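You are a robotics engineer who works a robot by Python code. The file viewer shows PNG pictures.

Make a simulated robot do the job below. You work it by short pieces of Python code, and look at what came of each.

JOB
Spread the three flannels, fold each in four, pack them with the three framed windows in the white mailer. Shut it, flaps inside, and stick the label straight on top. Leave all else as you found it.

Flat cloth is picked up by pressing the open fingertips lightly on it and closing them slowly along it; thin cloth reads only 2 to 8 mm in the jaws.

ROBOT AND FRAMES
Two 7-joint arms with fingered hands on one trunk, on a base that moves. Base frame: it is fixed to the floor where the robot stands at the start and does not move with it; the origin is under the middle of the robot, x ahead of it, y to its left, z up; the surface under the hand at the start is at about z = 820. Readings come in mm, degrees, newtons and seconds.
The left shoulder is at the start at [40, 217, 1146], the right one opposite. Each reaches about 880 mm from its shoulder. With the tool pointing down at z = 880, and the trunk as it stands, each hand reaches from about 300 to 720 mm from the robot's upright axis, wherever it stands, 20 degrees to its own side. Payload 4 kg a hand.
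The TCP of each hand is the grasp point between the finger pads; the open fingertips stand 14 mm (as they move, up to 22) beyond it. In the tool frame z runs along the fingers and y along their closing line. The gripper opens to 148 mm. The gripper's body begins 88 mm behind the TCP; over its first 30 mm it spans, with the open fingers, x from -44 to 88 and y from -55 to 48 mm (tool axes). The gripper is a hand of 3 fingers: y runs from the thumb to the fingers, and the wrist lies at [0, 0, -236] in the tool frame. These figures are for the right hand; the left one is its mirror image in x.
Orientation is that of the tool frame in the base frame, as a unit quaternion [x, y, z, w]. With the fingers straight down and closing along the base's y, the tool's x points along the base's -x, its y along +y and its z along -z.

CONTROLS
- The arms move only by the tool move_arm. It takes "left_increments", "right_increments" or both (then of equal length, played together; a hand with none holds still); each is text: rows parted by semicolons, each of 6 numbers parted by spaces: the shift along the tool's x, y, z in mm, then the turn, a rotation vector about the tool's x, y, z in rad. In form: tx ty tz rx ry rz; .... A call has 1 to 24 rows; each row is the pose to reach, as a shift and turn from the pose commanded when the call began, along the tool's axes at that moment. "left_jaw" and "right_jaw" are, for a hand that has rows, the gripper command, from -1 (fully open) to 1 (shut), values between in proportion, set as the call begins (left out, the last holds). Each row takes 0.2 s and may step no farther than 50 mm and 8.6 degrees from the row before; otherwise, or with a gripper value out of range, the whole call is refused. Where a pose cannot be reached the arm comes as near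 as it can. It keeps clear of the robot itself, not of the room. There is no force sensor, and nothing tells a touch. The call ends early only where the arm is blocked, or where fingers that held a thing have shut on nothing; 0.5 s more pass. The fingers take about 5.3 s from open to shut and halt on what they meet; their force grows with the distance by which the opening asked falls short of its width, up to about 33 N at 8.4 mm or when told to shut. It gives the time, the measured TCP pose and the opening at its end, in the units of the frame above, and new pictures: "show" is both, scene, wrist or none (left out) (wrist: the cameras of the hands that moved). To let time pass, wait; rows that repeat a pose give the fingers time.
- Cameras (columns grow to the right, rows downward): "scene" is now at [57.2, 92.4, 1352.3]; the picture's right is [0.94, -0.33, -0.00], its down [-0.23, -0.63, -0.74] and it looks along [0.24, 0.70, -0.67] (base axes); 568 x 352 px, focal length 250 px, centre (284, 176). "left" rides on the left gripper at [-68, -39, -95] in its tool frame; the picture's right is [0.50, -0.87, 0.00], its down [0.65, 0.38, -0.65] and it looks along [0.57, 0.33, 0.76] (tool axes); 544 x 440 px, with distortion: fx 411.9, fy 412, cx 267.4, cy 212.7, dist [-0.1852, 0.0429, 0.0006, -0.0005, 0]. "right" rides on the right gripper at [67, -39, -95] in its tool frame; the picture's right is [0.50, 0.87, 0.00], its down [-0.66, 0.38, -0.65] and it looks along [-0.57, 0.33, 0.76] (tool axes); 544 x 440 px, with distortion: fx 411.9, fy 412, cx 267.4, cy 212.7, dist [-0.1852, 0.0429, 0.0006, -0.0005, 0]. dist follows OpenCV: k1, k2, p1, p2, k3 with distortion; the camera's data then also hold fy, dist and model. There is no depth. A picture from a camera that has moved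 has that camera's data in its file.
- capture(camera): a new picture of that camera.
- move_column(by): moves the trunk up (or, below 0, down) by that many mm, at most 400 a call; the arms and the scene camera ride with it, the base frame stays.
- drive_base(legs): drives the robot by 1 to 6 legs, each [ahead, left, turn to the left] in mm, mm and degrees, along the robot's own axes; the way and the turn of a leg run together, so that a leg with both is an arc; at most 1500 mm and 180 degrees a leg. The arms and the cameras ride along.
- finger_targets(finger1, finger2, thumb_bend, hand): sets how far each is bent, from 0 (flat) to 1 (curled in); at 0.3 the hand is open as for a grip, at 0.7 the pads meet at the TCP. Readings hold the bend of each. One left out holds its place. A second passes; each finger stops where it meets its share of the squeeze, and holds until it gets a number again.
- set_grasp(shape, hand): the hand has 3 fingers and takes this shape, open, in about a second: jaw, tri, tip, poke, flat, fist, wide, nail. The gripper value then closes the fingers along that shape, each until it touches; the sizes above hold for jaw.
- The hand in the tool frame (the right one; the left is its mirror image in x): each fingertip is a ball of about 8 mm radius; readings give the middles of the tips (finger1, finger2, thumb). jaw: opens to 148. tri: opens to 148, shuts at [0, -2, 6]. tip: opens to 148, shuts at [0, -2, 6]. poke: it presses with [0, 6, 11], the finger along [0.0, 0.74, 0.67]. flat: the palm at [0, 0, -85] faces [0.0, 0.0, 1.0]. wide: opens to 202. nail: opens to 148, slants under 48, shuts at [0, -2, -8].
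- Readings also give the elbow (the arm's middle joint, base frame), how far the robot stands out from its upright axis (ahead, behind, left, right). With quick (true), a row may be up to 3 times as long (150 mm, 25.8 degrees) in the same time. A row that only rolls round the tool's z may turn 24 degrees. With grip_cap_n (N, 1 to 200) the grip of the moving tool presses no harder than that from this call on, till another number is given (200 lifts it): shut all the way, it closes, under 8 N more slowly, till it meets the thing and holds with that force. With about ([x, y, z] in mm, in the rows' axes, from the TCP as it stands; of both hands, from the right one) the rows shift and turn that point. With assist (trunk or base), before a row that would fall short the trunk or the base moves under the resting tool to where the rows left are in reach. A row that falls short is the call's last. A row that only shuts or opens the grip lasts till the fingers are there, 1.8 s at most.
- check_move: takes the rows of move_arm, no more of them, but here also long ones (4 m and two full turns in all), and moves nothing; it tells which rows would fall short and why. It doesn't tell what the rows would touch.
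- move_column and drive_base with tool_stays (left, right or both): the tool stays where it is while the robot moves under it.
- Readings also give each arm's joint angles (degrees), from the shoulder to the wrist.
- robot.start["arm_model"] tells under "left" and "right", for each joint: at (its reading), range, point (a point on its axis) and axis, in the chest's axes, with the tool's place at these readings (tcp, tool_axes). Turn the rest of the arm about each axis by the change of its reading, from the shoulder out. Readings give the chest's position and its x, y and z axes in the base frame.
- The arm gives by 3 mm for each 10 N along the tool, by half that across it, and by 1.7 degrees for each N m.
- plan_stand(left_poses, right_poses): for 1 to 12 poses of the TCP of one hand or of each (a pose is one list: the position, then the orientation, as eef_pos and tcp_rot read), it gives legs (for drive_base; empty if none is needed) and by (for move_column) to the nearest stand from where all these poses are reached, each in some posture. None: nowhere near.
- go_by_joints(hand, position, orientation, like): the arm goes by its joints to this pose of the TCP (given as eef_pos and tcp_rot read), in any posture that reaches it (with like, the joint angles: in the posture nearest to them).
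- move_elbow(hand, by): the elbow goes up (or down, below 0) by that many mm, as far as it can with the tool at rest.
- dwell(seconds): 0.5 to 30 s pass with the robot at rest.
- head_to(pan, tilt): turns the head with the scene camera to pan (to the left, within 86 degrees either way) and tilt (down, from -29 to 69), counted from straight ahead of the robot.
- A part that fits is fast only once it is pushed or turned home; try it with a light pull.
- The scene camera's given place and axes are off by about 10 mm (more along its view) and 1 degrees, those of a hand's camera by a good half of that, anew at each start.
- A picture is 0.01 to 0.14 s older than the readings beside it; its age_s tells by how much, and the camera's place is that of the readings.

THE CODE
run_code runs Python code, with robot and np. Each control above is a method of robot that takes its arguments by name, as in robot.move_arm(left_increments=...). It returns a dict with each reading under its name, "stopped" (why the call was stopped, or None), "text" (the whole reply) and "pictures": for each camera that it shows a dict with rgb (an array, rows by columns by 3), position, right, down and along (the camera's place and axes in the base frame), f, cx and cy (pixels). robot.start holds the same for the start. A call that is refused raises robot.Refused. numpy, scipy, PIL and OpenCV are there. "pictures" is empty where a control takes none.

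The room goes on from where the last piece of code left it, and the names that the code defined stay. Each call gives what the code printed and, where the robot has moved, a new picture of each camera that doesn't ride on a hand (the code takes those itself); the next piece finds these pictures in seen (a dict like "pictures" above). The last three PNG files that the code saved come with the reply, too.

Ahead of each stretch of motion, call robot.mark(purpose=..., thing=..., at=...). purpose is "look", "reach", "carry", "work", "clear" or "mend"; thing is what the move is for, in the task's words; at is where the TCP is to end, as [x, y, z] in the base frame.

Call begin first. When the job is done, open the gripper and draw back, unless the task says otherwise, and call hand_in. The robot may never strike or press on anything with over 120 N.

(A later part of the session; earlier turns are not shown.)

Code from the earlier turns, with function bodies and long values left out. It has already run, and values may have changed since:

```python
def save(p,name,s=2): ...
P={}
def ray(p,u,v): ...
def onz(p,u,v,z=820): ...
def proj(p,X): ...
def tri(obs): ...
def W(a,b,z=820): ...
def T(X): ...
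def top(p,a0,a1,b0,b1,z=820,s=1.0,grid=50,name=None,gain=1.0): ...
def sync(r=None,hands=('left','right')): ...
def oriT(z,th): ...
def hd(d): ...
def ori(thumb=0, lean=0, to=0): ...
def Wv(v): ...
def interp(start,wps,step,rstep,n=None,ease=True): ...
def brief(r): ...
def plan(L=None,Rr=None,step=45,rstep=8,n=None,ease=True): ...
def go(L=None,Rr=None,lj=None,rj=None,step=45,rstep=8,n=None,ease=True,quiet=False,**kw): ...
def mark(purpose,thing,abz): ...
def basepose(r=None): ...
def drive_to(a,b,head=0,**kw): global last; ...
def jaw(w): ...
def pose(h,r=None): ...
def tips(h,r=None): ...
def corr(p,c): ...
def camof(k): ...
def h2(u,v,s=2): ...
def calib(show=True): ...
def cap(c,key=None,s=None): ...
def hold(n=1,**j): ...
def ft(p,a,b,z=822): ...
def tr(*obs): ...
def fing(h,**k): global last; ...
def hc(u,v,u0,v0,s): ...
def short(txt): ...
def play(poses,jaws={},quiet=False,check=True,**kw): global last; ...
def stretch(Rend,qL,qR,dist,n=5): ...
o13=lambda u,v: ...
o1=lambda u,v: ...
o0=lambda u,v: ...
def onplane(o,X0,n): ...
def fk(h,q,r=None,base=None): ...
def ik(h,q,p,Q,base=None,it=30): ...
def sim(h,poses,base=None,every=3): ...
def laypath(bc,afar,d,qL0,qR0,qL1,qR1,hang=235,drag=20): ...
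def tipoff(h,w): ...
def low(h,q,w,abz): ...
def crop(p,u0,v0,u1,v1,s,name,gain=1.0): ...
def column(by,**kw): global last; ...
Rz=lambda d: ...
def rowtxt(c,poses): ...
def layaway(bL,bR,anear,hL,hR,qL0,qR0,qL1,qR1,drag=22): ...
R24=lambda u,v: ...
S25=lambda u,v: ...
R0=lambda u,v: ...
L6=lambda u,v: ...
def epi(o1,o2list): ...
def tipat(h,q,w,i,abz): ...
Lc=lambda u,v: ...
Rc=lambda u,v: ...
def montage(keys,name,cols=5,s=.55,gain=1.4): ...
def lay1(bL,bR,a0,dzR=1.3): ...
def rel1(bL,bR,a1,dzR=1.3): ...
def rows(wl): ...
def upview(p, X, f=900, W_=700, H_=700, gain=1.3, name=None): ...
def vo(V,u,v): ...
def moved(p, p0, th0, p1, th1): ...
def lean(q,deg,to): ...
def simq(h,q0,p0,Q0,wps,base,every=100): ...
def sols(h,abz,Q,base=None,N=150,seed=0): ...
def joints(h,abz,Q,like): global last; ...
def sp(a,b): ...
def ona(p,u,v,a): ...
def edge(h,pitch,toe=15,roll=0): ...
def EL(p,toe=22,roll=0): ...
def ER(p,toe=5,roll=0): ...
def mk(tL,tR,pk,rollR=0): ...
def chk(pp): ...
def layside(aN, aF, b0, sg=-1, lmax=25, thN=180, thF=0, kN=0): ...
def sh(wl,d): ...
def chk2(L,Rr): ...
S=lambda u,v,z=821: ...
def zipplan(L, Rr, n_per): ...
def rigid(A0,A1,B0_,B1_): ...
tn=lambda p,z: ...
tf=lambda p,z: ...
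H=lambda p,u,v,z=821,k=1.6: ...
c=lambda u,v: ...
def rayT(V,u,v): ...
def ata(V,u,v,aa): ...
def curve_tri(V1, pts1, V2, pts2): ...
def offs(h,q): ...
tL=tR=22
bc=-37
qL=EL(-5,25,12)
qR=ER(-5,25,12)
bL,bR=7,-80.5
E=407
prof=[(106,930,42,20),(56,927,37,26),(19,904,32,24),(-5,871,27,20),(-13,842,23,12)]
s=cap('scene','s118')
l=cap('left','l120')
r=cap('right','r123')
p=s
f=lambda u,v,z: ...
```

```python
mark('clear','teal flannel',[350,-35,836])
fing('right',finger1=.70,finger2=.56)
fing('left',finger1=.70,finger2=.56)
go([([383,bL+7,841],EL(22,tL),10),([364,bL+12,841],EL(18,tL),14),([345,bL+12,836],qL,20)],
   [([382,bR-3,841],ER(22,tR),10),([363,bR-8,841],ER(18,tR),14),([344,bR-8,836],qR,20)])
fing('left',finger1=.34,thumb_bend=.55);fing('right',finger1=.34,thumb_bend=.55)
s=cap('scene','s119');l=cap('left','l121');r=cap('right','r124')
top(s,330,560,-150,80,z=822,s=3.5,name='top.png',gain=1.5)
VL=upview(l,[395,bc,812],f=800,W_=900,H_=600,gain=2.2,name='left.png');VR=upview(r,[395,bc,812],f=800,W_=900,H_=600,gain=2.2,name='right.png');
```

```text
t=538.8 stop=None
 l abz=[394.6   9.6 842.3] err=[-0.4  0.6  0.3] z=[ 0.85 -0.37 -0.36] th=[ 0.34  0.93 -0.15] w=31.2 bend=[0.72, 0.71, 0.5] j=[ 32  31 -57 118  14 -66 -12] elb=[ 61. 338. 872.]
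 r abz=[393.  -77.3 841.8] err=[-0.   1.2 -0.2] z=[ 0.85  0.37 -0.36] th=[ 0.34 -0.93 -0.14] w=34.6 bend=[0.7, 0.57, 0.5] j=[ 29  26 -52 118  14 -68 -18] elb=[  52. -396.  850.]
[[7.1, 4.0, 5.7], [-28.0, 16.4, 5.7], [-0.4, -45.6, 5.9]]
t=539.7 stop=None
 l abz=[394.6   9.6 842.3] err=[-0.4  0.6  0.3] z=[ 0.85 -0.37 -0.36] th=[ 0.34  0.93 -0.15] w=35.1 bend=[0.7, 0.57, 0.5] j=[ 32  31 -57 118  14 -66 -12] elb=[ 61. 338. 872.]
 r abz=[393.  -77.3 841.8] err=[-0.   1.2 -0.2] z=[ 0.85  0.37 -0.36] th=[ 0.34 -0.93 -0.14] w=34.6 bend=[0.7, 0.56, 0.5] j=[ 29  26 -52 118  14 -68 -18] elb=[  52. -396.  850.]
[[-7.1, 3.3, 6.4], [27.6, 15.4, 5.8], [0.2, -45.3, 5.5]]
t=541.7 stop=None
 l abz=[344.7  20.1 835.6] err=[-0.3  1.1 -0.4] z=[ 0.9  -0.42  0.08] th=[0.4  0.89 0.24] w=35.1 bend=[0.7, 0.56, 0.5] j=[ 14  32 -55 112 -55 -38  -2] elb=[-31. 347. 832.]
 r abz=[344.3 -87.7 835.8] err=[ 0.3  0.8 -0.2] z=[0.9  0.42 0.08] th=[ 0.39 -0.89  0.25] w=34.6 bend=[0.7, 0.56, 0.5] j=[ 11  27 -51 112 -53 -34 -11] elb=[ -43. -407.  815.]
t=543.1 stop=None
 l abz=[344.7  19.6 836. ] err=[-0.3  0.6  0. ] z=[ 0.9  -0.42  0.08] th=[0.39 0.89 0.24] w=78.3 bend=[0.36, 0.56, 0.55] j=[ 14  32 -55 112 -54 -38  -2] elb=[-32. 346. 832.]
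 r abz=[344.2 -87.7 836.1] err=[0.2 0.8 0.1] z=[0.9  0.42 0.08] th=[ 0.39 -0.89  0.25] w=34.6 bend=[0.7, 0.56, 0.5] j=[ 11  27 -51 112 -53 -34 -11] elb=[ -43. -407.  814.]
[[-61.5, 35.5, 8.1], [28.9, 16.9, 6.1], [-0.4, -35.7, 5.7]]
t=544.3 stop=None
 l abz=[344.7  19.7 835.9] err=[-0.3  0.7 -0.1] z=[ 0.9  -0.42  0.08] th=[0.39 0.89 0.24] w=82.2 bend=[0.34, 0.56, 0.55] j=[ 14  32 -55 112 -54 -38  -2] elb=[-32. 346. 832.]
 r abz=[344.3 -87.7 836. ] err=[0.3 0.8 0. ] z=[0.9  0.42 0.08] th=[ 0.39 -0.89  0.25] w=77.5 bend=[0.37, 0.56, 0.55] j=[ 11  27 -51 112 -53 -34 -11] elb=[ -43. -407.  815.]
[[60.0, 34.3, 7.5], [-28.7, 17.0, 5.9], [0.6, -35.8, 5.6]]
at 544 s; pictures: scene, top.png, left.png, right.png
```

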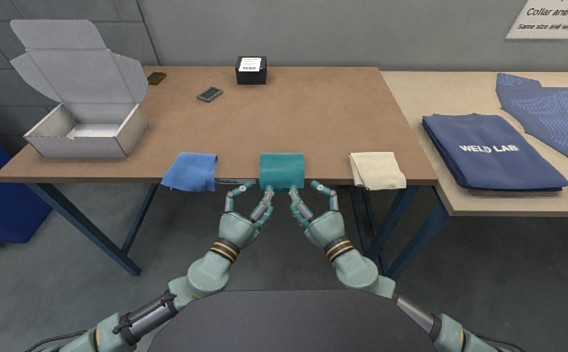

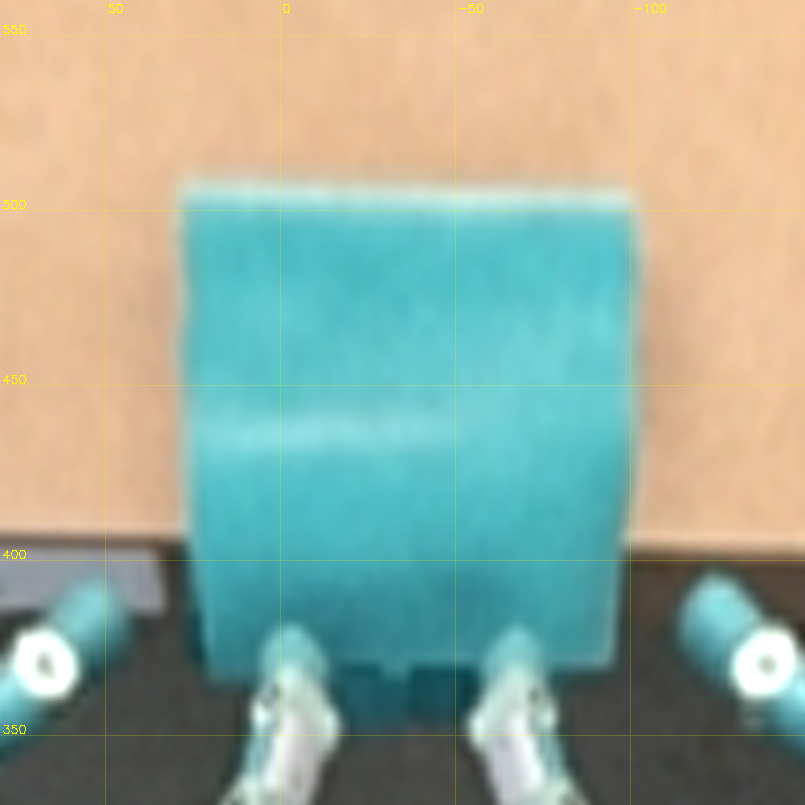

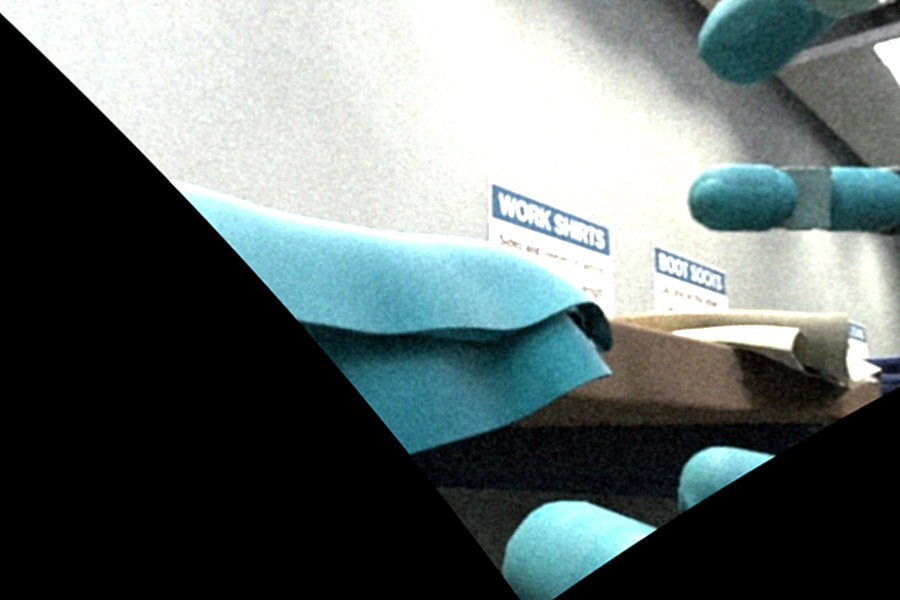

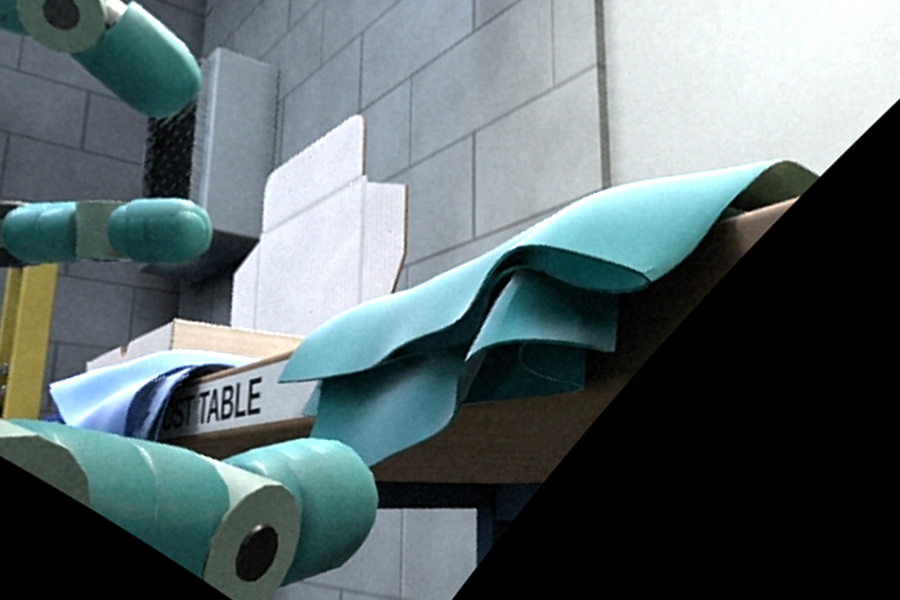

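```python
def hub(p,u,v,h,abz,Q,i,off=8):
    # intersect the ray with the plane of finger i of hand h (offset toward the camera)
    s=1 if h=='right' else -1
    rad=np.array([[s*.866,.5,0],[-s*.866,.5,0],[0,-1,0]])[i]; n=np.cross(rad,[0,0,1])
    o,d=ray(p,u,v); o=Q.inv().apply(o-Wv(abz)); d=Q.inv().apply(d)
    k=np.sign(o@n)*off; X=o+d*(k-o@n)/(d@n); return round(X@rad,1),round(X[2],1)
A=[393.8,-79.4,848.7]
print('closed f1 own cam',[hub(P['r121'],u/1.6,v/1.6,'right',A,qR,0) for u,v in ((510,271),(684,366))])
A2=[394.9,7.6,849.1]
print('closed f1 own cam L',[hub(P['l118'],u/1.6,v/1.6,'left',A2,qL,0) for u,v in ((328,187),(118,265))])
print('open .56 f1',[hub(P['r120'],u/1.6,v/1.6,'right',A,qR,0) for u,v in ((671,217),(842,342))], [hub(P['r120'],u/1.6,v/1.6,'right',A,qR,2) for u,v in ((155,256),)])
s=P['s106']
print('blue thing',T(onz(s,68,241,0)).round(),T(onz(s,96,200,0)).round(),T(onz(s,45,243,0)).round())
s=P['s104']; crop(s,50,50,250,250,5,'scene.png',1.3); s=P['s106']; crop(s,90,10,250,170,6,'top.png',1.3);
```

```text
closed f1 own cam [(24.8, -6.2), (43.1, -38.5)]
closed f1 own cam L [(23.6, -6.7), (41.8, -38.7)]
open .56 f1 [(49.9, -10.7), (59.1, -43.7)] [(44.4, -14.5)]
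blue thing [ 658. 1464.    0.] [ 954. 1445.    0.] [ 647. 1590.    0.]
at 544 s; pictures: scene.png, top.png
```

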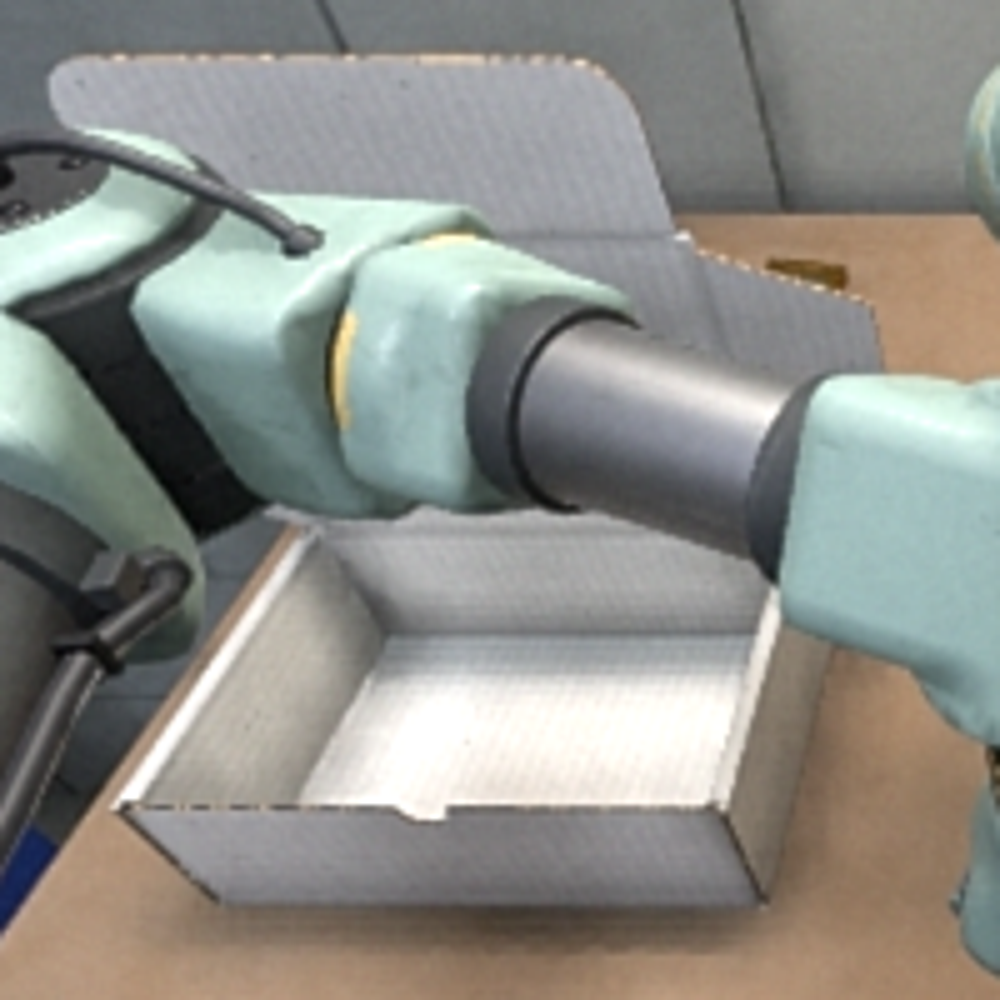

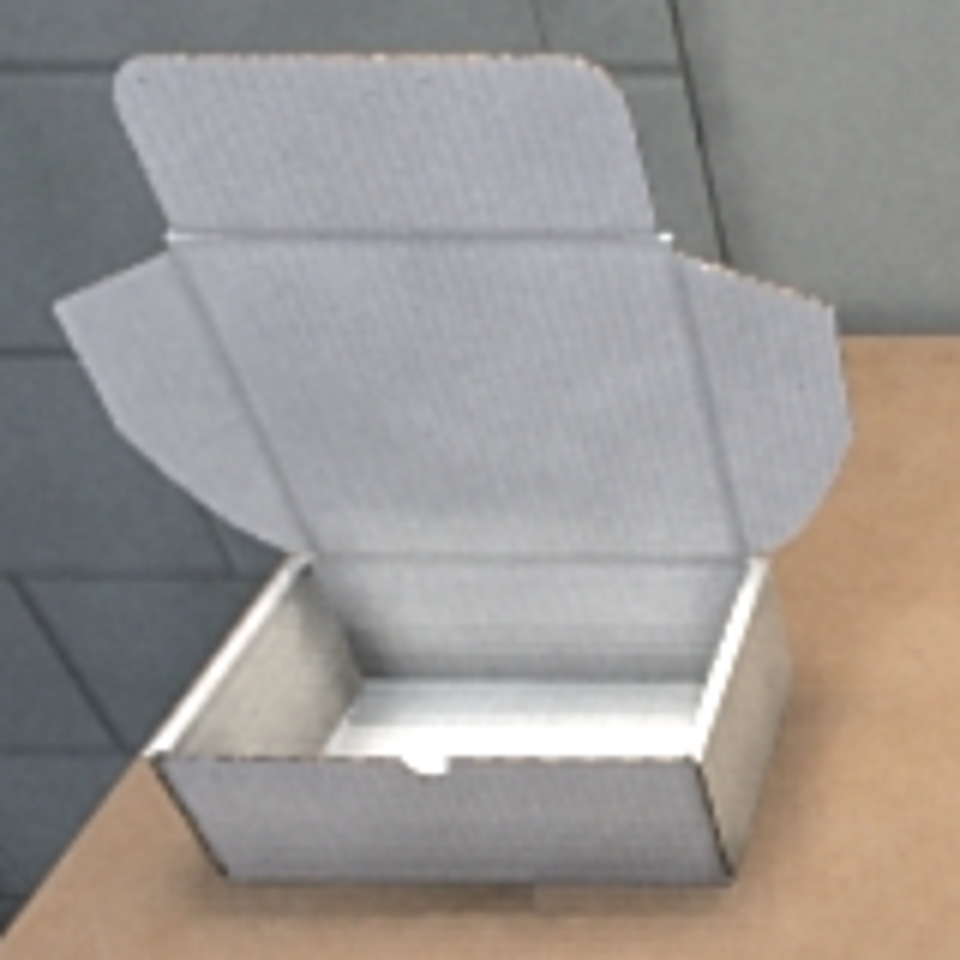

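```python
qL=EL(-5,28,12);qR=ER(-5,28,12);bL,bR=4,-73
mark('reach','teal flannel',[396,-35,833])
pr=[(368,834),(421,834),(421,850),(397,853),(395,860)]
L=[([a+1,bL,z],qL) for a,z in pr];Rr=[([a-.5,bR,z],qR) for a,z in pr]
play(zipplan(L,Rr,[2,3,2,3,1]))
l=cap('left','l122');r=cap('right','r125')
crop(l,0,0,544,440,1.5,'left.png',2.4);crop(r,0,0,544,440,1.5,'right.png',2.4)
for h in ('left','right'): print([T(t).round() for t in tips(h)])
```

```text
t=547.0 stop=None
 l abz=[396.    4.5 859.7] err=[ 0.   0.5 -0.3] z=[ 0.88 -0.47  0.07] th=[0.44 0.86 0.25] w=82.2 bend=[0.34, 0.56, 0.55] j=[ 24  31 -58 107 -46 -35  -5] elb=[ 21. 340. 850.]
 r abz=[394.5 -72.4 860. ] err=[0.  0.6 0. ] z=[0.88 0.46 0.08] th=[ 0.43 -0.87  0.24] w=82.4 bend=[0.34, 0.56, 0.55] j=[ 22  27 -54 107 -44 -33 -13] elb=[  14. -404.  834.]
[array([396., -18., 789.]), array([389., -18., 884.]), array([417.,  33., 869.])]
[array([395., -50., 789.]), array([387., -50., 884.]), array([ 415., -101.,  869.])]
at 547 s; pictures: scene, left.png, right.png
```

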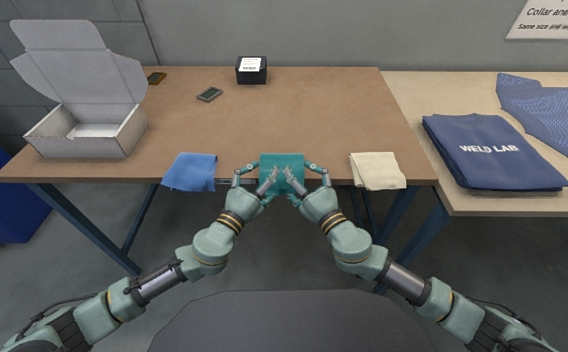

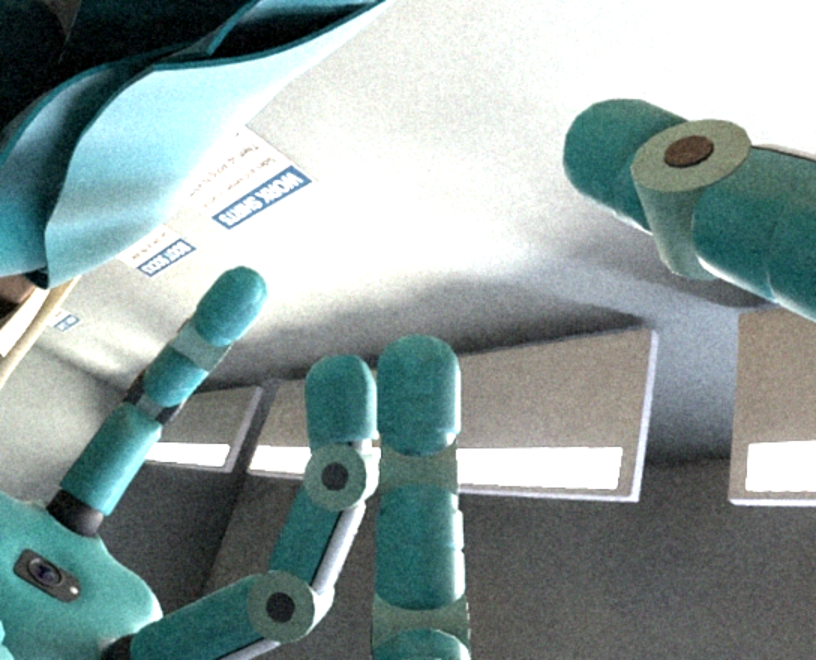

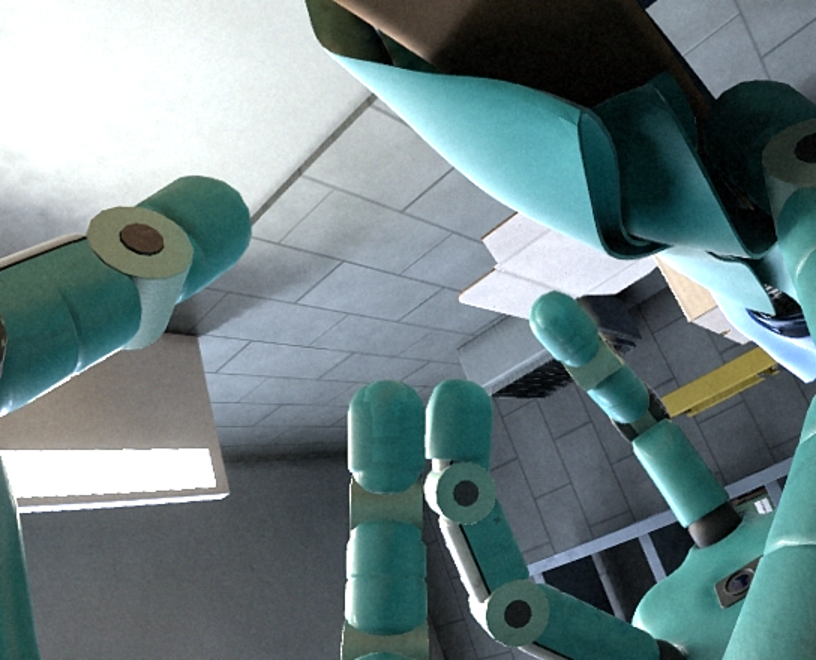

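```python
go([([396,bL-1,837],qL)],[([394.5,bR+1,837],qR)],lj=jaw(52),rj=jaw(52),n=14,ease=False)
l=cap('left','l123');r=cap('right','r126')
crop(l,0,0,544,440,1.5,'left.png',2.4);crop(r,0,0,544,440,1.5,'right.png',2.4)
for h in ('left','right'): print([T(t).round() for t in tips(h)])
```

```text
t=550.3 stop=None
 l abz=[396.3   4.2 836.9] err=[ 0.3  1.2 -0.1] z=[ 0.88 -0.47  0.07] th=[0.44 0.86 0.25] w=51.2 bend=[0.56, 0.56, 0.56] j=[ 22  30 -56 103 -55 -31  -1] elb=[ 11. 331. 840.]
 r abz=[394.5 -71.7 836.4] err=[-0.   0.3 -0.6] z=[0.88 0.47 0.07] th=[ 0.44 -0.87  0.24] w=52.0 bend=[0.56, 0.56, 0.56] j=[ 19  25 -52 103 -53 -28  -9] elb=[   2. -393.  823.]
[array([399.,  -7., 804.]), array([389., -19., 861.]), array([416.,  31., 846.])]
[array([397., -59., 804.]), array([387., -49., 860.]), array([414., -98., 845.])]
at 550 s; pictures: scene, left.png, right.png
```

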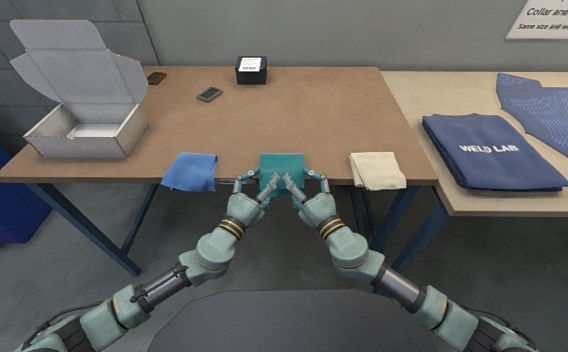

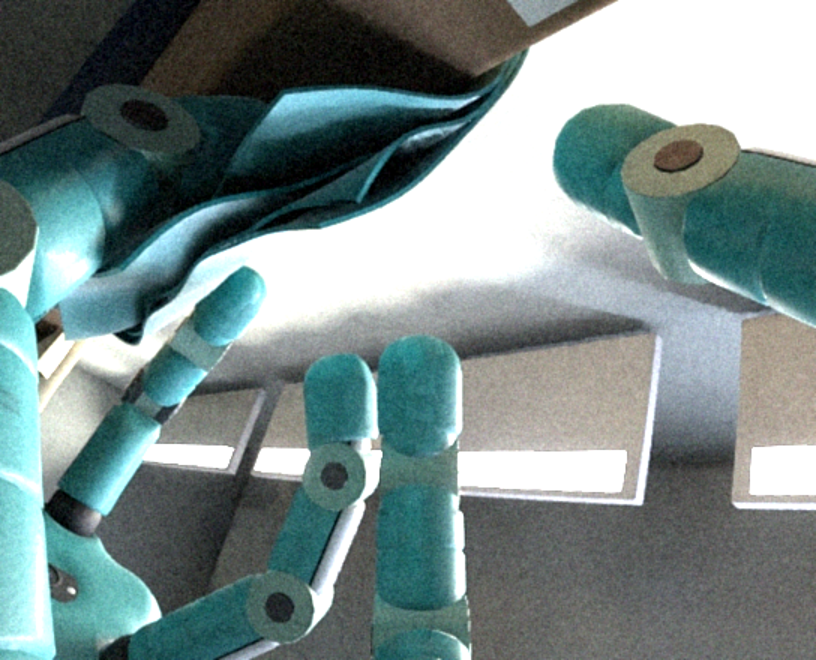

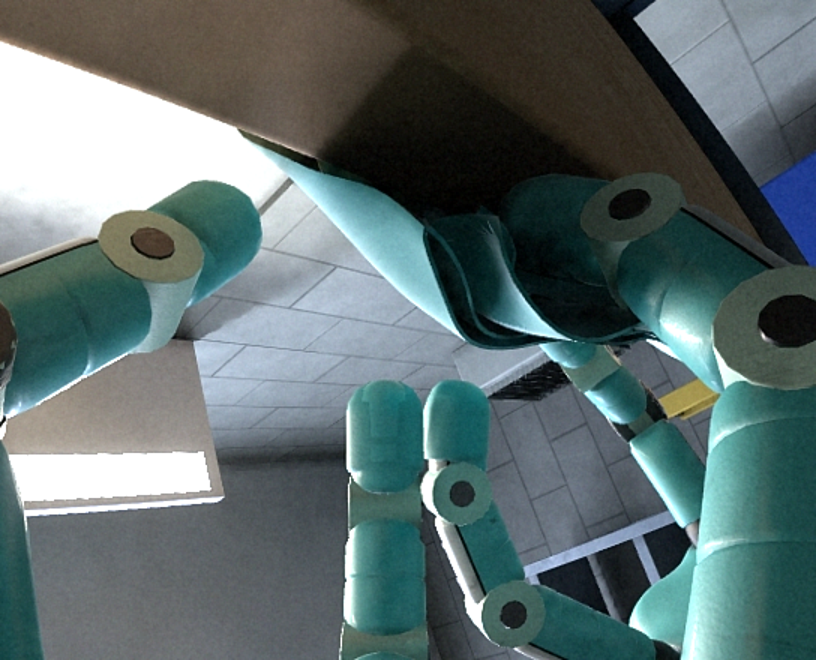

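```python
fing('right',finger1=.77,finger2=.77);fing('left',finger1=.77,finger2=.77)
l=cap('left','l124');r=cap('right','r127');s=cap('scene','s120')
crop(l,0,0,544,440,1.5,'left.png',2.4);crop(r,0,0,544,440,1.5,'right.png',2.4);crop(s,238,130,328,205,10,'scene.png',1.4);
```

```text
t=551.3 stop=None
 l abz=[396.2   4.4 837. ] err=[0.2 1.4 0. ] z=[ 0.88 -0.47  0.07] th=[0.44 0.86 0.25] w=51.2 bend=[0.56, 0.56, 0.56] j=[ 22  30 -56 104 -55 -31  -1] elb=[ 11. 331. 840.]
 r abz=[394.6 -71.7 836.8] err=[ 0.1  0.3 -0.2] z=[0.88 0.46 0.08] th=[ 0.43 -0.87  0.24] w=21.1 bend=[0.71, 0.72, 0.56] j=[ 19  25 -52 103 -53 -28  -9] elb=[   2. -393.  824.]
[[9.1, 0.4, 3.4], [-6.7, -0.1, 2.0], [-0.4, -33.8, 5.7]]
t=552.5 stop=None
 l abz=[396.2   3.5 837. ] err=[0.2 0.5 0. ] z=[ 0.88 -0.47  0.07] th=[0.44 0.86 0.25] w=20.5 bend=[0.71, 0.71, 0.56] j=[ 22  29 -56 103 -55 -31  -1] elb=[ 11. 331. 839.]
 r abz=[394.4 -71.  836.7] err=[-0.1  1.  -0.3] z=[0.88 0.47 0.08] th=[ 0.44 -0.87  0.24] w=21.1 bend=[0.71, 0.72, 0.56] j=[ 19  25 -52 103 -53 -28  -9] elb=[   2. -393.  823.]
[[-7.6, 0.6, 2.4], [8.1, 1.5, 1.8], [-0.1, -34.3, 5.8]]
at 553 s; pictures: scene, left.png, right.png, scene.png
```

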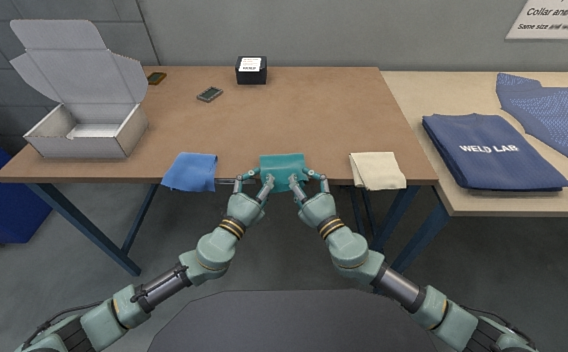

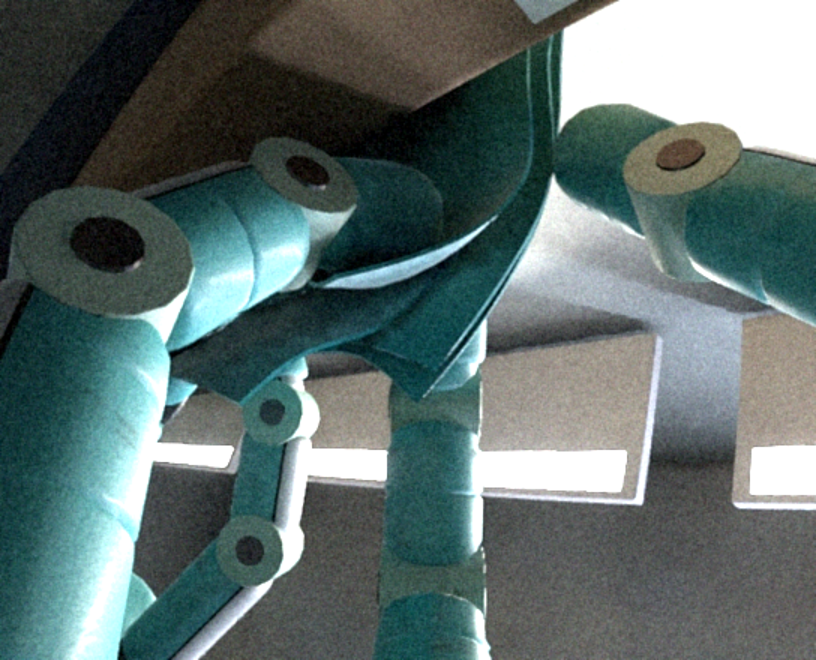

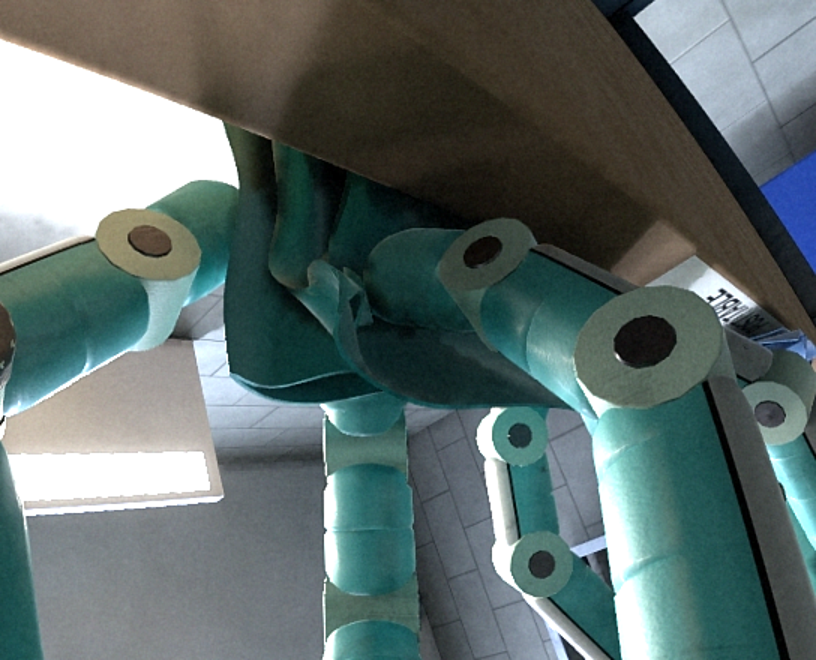

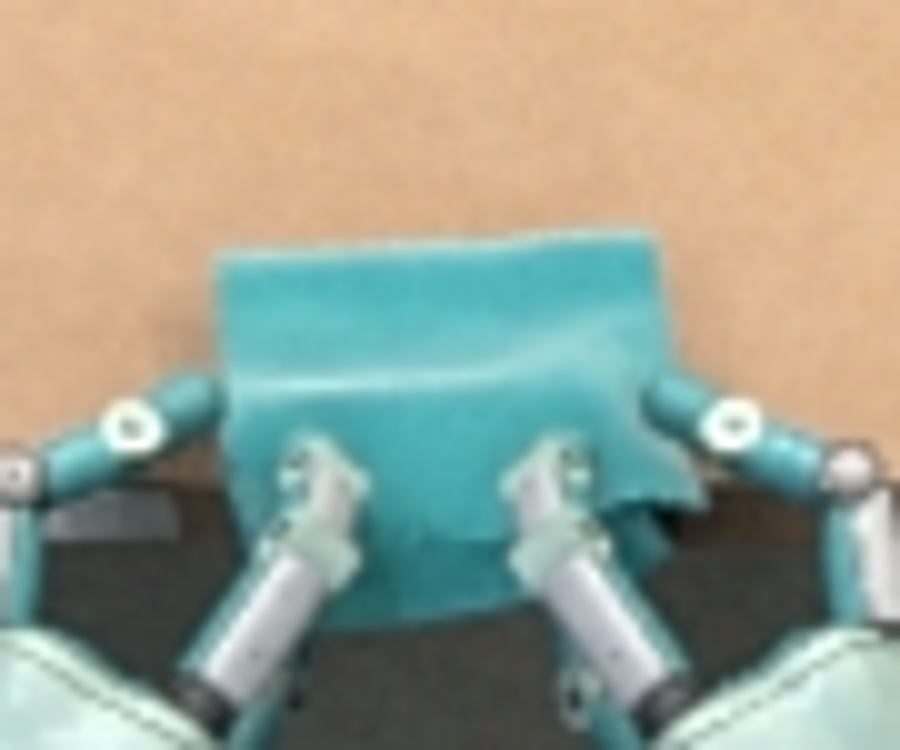

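```python
bL,bR=3,-72
mark('carry','teal flannel',[400,-35,1030])
fing('left',thumb_bend=.45);fing('right',thumb_bend=.45)
go([([400,bL,880],EL(10,25,7),22),([408,bL,940],EL(24,21,2),32),([410,bL,1030],EL(36,18),35)],
   [([398,bR,880],ER(10,25,7),22),([406,bR,940],ER(24,21,2),32),([408,bR,1030],ER(36,18),35)])
fing('left',thumb_bend=0);fing('right',thumb_bend=0)
s=cap('scene','s121');crop(s,225,70,340,190,8,'scene.png',1.4);l=cap('left','l125');r=cap('right','r128')
crop(l,0,0,544,440,1.5,'left.png',2);crop(r,0,0,544,440,1.5,'right.png',2);
```

```text
t=553.4 stop=None
 l abz=[396.4   3.6 837.1] err=[0.4 0.6 0.1] z=[ 0.88 -0.47  0.07] th=[0.44 0.86 0.25] w=41.1 bend=[0.71, 0.71, 0.45] j=[ 22  29 -56 103 -55 -31  -1] elb=[ 11. 331. 840.]
 r abz=[394.6 -71.1 836.8] err=[ 0.1  0.9 -0.2] z=[0.88 0.47 0.08] th=[ 0.44 -0.87  0.24] w=21.1 bend=[0.71, 0.72, 0.56] j=[ 19  25 -52 103 -53 -28  -9] elb=[   2. -392.  823.]
[[-7.6, 0.6, 2.4], [8.1, 1.5, 1.8], [-0.1, -53.8, 6.3]]
t=554.3 stop=None
 l abz=[396.4   3.5 837.1] err=[0.4 0.5 0.1] z=[ 0.88 -0.47  0.07] th=[0.44 0.86 0.25] w=41.1 bend=[0.71, 0.71, 0.45] j=[ 22  29 -56 103 -55 -31  -1] elb=[ 11. 331. 840.]
 r abz=[394.6 -71.2 836.8] err=[ 0.1  0.8 -0.2] z=[0.88 0.46 0.08] th=[ 0.44 -0.87  0.24] w=40.6 bend=[0.71, 0.72, 0.45] j=[ 19  25 -52 103 -53 -28  -9] elb=[   2. -393.  823.]
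[[9.1, 0.4, 3.4], [-8.4, 0.3, 2.2], [-0.3, -53.0, 6.4]]
t=556.6 stop=None
 l abz=[ 410.4    3.9 1030.6] err=[0.4 0.9 0.6] z=[ 0.77 -0.31 -0.56] th=[ 0.25  0.95 -0.18] w=40.8 bend=[0.71, 0.71, 0.45] j=[  63   24  -49  124   71 -116    8] elb=[ 187.  299. 1001.]
 r abz=[ 408.5  -70.5 1030.2] err=[0.5 1.5 0.2] z=[ 0.77  0.31 -0.56] th=[ 0.25 -0.95 -0.18] w=40.8 bend=[0.71, 0.72, 0.45] j=[  57   15  -42  123   70 -125    6] elb=[ 186. -337.  966.]
t=558.1 stop=None
 l abz=[ 409.7    3.8 1030.1] err=[-0.3  0.8  0.1] z=[ 0.77 -0.31 -0.56] th=[ 0.25  0.95 -0.18] w=94.4 bend=[0.71, 0.71, 0.32] j=[  63   24  -49  124   71 -116    8] elb=[ 187.  299. 1000.]
 r abz=[ 408.5  -70.7 1029.6] err=[ 0.5  1.3 -0.4] z=[ 0.77  0.31 -0.56] th=[ 0.25 -0.95 -0.18] w=40.8 bend=[0.71, 0.72, 0.45] j=[  57   15  -42  123   70 -125    6] elb=[ 185. -337.  965.]
[[-7.6, 0.6, 2.4], [8.1, 1.5, 1.8], [0.1, -107.8, -9.9]]
t=559.5 stop=None
 l abz=[ 409.7    3.8 1030.1] err=[-0.3  0.8  0.1] z=[ 0.77 -0.31 -0.56] th=[ 0.25  0.95 -0.18] w=98.8 bend=[0.71, 0.71, 0.01] j=[  63   24  -49  124   71 -116    8] elb=[ 187.  299. 1000.]
 r abz=[ 408.5  -70.7 1029.7] err=[ 0.5  1.3 -0.3] z=[ 0.77  0.31 -0.56] th=[ 0.25 -0.95 -0.18] w=93.6 bend=[0.71, 0.72, 0.32] j=[  57   15  -42  123   70 -125    6] elb=[ 185. -337.  965.]
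[[9.1, 0.4, 3.4], [-8.4, 0.3, 2.2], [0.2, -105.8, -9.2]]
at 559 s; pictures: scene, scene.png, left.png, right.png
```

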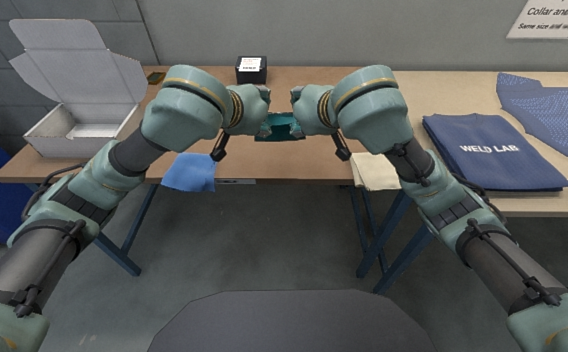

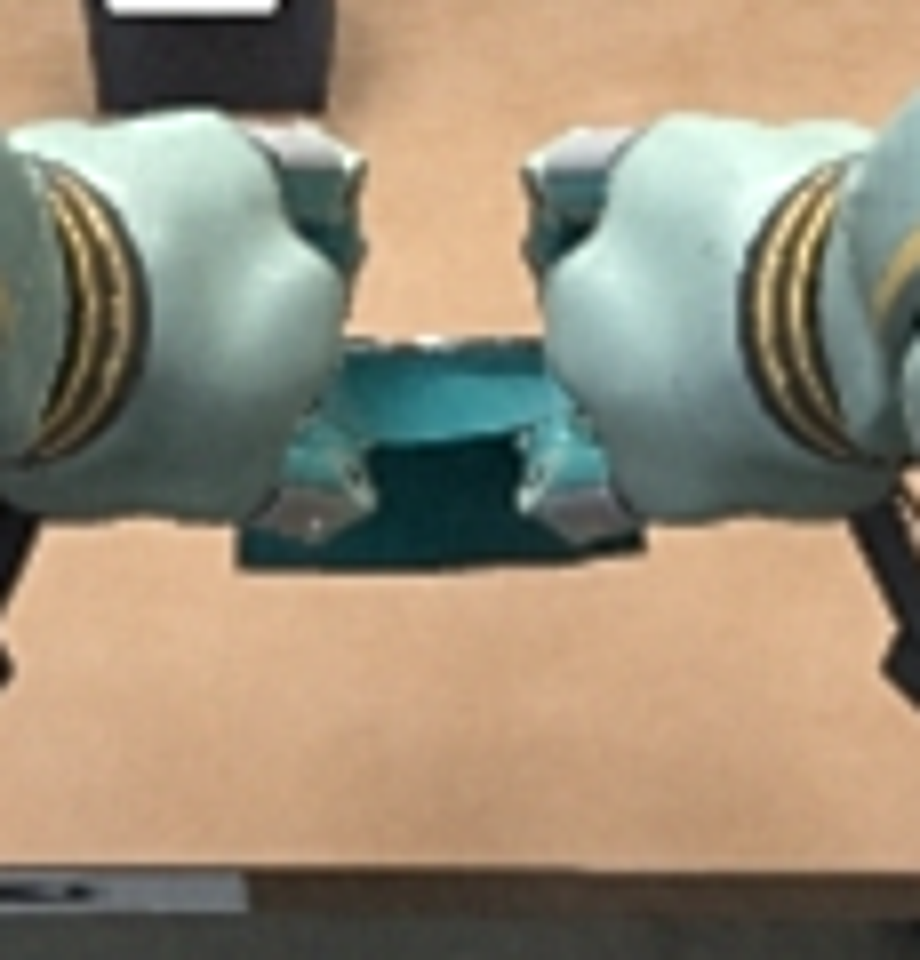

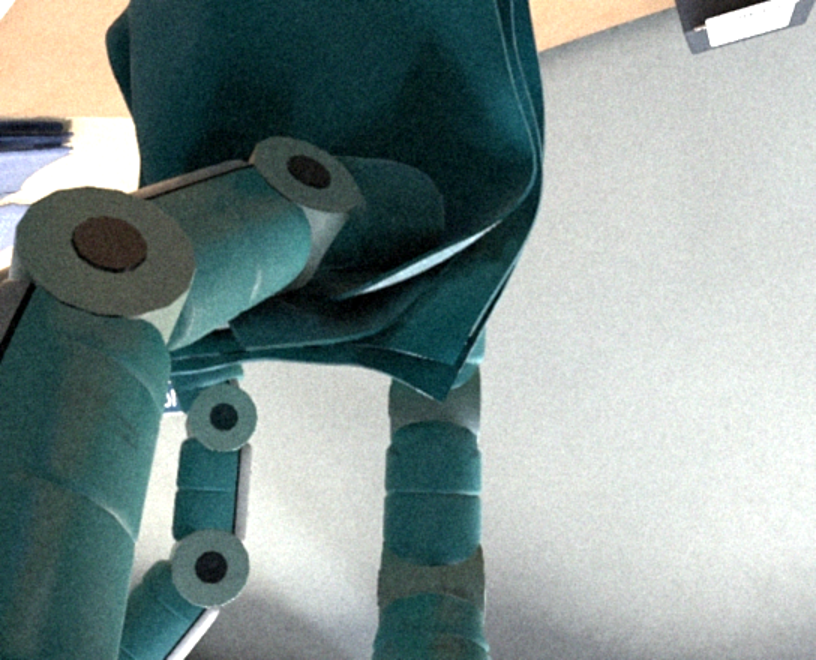

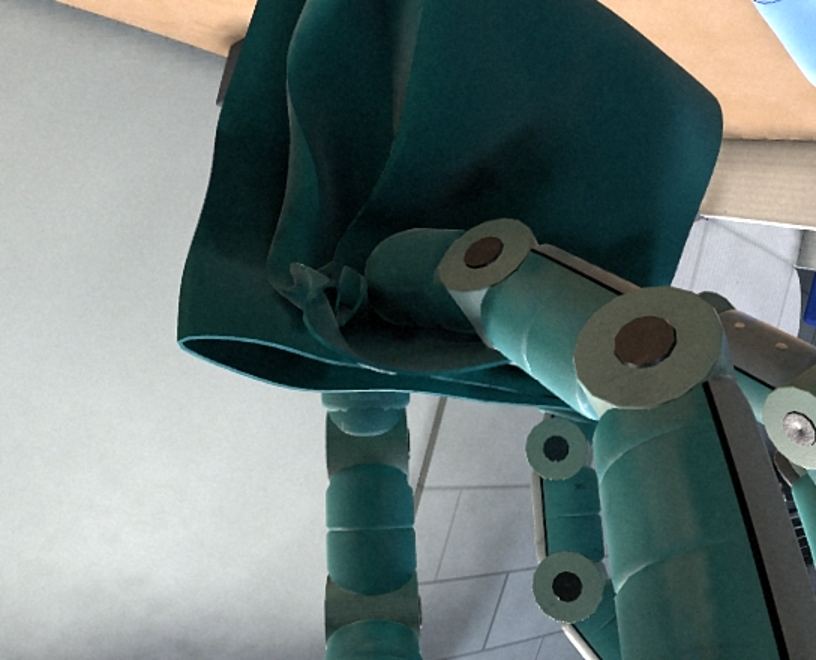

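```python
fing('left',thumb_bend=.55);fing('right',thumb_bend=.55)
mark('carry','teal flannel',[560,544,1030])
drive_to(-15,535)
s=cap('scene','s122');crop(s,170,20,400,220,4.5,'scene.png',1.2);l=cap('left','l126');r=cap('right','r129')
crop(l,0,0,544,440,1.5,'left.png',1.3);crop(r,0,0,544,440,1.5,'right.png',1.3);
```

```text
t=560.9 stop=None
 l abz=[ 409.7    3.8 1030.1] err=[-0.3  0.8  0.1] z=[ 0.77 -0.31 -0.56] th=[ 0.25  0.95 -0.18] w=23.9 bend=[0.71, 0.71, 0.55] j=[  63   24  -49  124   71 -116    8] elb=[ 187.  299. 1000.]
 r abz=[ 408.5  -70.7 1029.7] err=[ 0.5  1.3 -0.3] z=[ 0.77  0.31 -0.56] th=[ 0.25 -0.95 -0.18] w=105.6 bend=[0.71, 0.72, 0.17] j=[  57   15  -42  123   70 -125    6] elb=[ 185. -337.  965.]
[[-7.6, 0.6, 2.4], [8.1, 1.5, 1.8], [-0.2, -37.1, 6.8]]
t=562.2 stop=None
 l abz=[ 409.7    3.8 1030.1] err=[-0.3  0.8  0.1] z=[ 0.77 -0.31 -0.56] th=[ 0.25  0.95 -0.18] w=22.6 bend=[0.71, 0.71, 0.55] j=[  63   24  -49  124   71 -116    8] elb=[ 187.  299. 1000.]
 r abz=[ 408.5  -70.7 1029.7] err=[ 0.5  1.3 -0.3] z=[ 0.77  0.31 -0.56] th=[ 0.25 -0.95 -0.18] w=25.2 bend=[0.71, 0.72, 0.54] j=[  57   15  -42  123   70 -125    6] elb=[ 185. -337.  965.]
[[9.1, 0.4, 3.4], [-8.4, 0.3, 2.2], [-0.2, -38.0, 6.7]]
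t=566.1 stop=None
 l abz=[ 560.5  583.1 1029.9] err=[0. 0. 0.] z=[ 0.77 -0.3  -0.56] th=[ 0.25  0.95 -0.18] w=22.6 bend=[0.71, 0.71, 0.55] j=[  63   24  -49  124   71 -116    8] elb=[ 336.  877. 1000.]
 r abz=[ 559.2  508.7 1029.7] err=[0. 0. 0.] z=[ 0.77  0.31 -0.56] th=[ 0.25 -0.95 -0.18] w=23.4 bend=[0.71, 0.72, 0.55] j=[  57   15  -42  123   70 -125    6] elb=[337. 241. 966.]
(array([-15.58258948, 532.26286072]), 0.10000000000000142) [600.0, 280.0, 420.0, 360.0]
at 566 s; pictures: scene, scene.png, left.png, right.png
```

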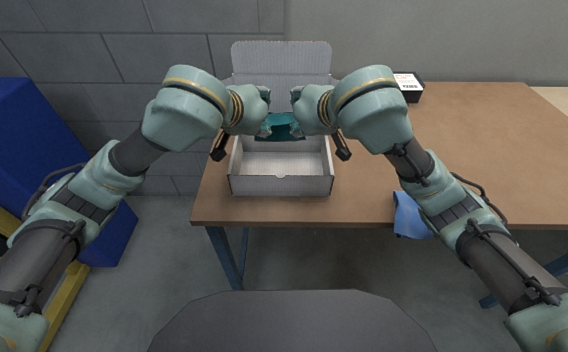

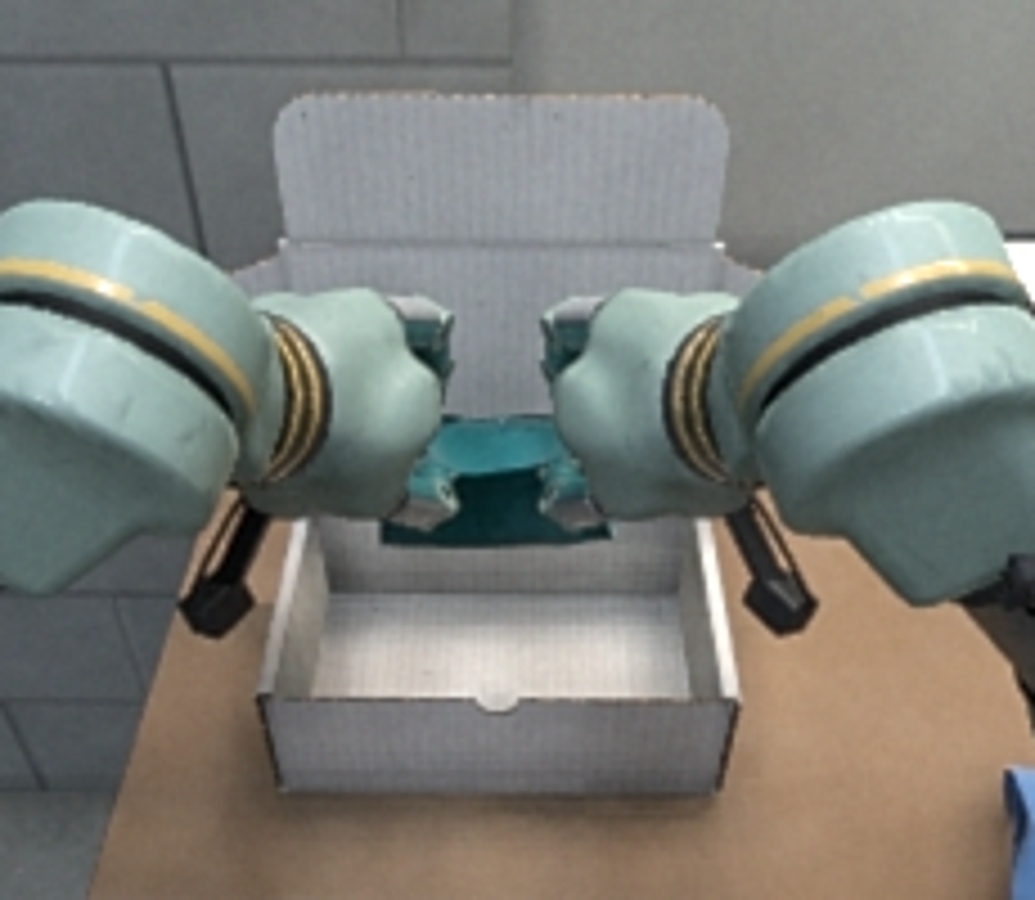

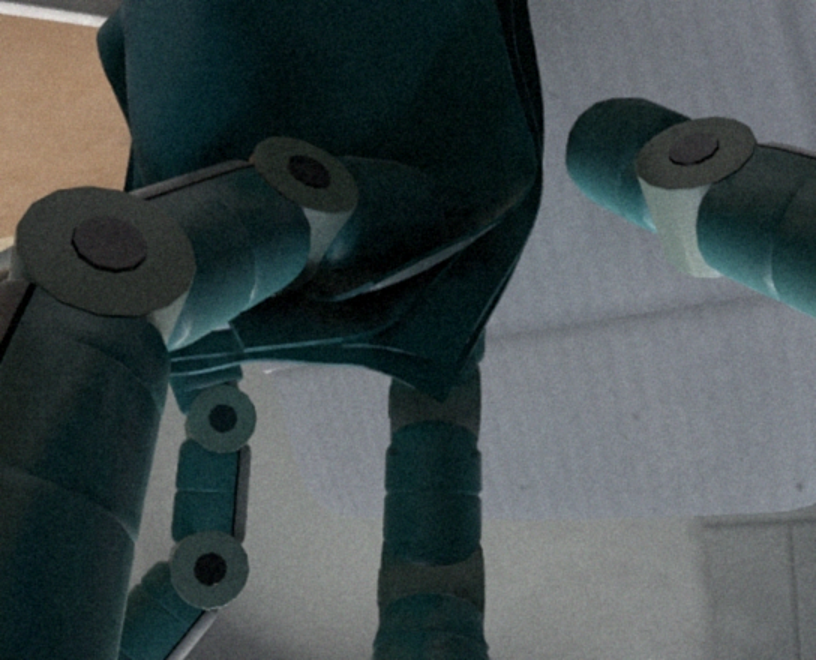

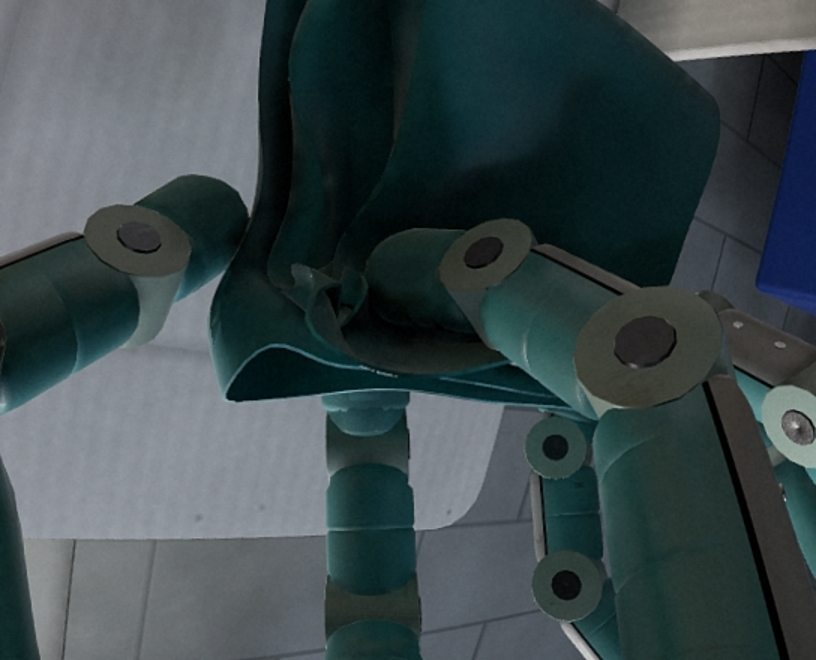

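```python
A_s=P['s122'];B_s=P['s106'];C_s=P['s104']
ca=lambda u,v:(A_s,170+u/4.5-.39,20+v/4.5-.39); cb=lambda u,v:(B_s,90+u/6-.42,10+v/6-.42); cc=lambda u,v:(C_s,50+u/5-.4,50+v/5-.4)
pts={'rim FL outer':(ca(256,696),cb(143,752),cc(111,805)),'rim FL inner':(ca(274,697),cb(168,755),cc(135,806)),'rim FR inner':(ca(722,699),cb(692,757),cc(707,806)),'rim FR outer':(ca(741,699),cb(711,758),cc(729,807)),
'foot FL':(ca(279,791),cb(228,877),cc(218,900)),'foot FR':(ca(720,795),cb(731,882),cc(765,905)),'floor BL':(ca(328,592),cb(362,678),cc(386,635)),
'lid TL':(ca(279,241),cb(166,236)),'lid TR':(ca(724,244),cb(672,237),cc(688,236)),'notch':(ca(497,712),cb(430,773),cc(428,819))}
for k,v in pts.items():
    X,e=tri(v); print(k,T(X).round(1),np.abs(e).max())
print('floor BR',T(onz(*ca(680,596),823)).round(),'top',ona(*ca(500,95),667).round())
print('flannel bottom',ona(*ca(383,543),568).round(),ona(*ca(611,540),568).round())
print('hands mid px',proj(A_s,W(560,545.9,1030)),'box mid px',proj(A_s,W(493,545,900)))
```

```text
rim FL outer [499.2 671.  901.9] 0.5
rim FL inner [500.  662.  899.8] 0.6
rim FR inner [500.8 425.8 893.8] 1.1
rim FR outer [499.5 416.3 894.6] 1.0
foot FL [499.9 671.4 822. ] 0.8
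foot FR [492.4 419.2 822.5] 0.6
floor BL [663.5 659.7 823.3] 0.3
lid TL [ 670.2  655.4 1061.1] 0.3
lid TR [ 665.6  426.  1061. ] 0.6
notch [498.3 545.5 888.7] 0.6
floor BR [657. 424. 823.] top [ 667.  540. 1133.]
flannel bottom [568. 605. 945.] [568. 484. 946.]
hands mid px [278.77212652 111.77146648] box mid px [280.06277676 175.96660201]
at 566 s; pictures: none, as the robot has not moved
```

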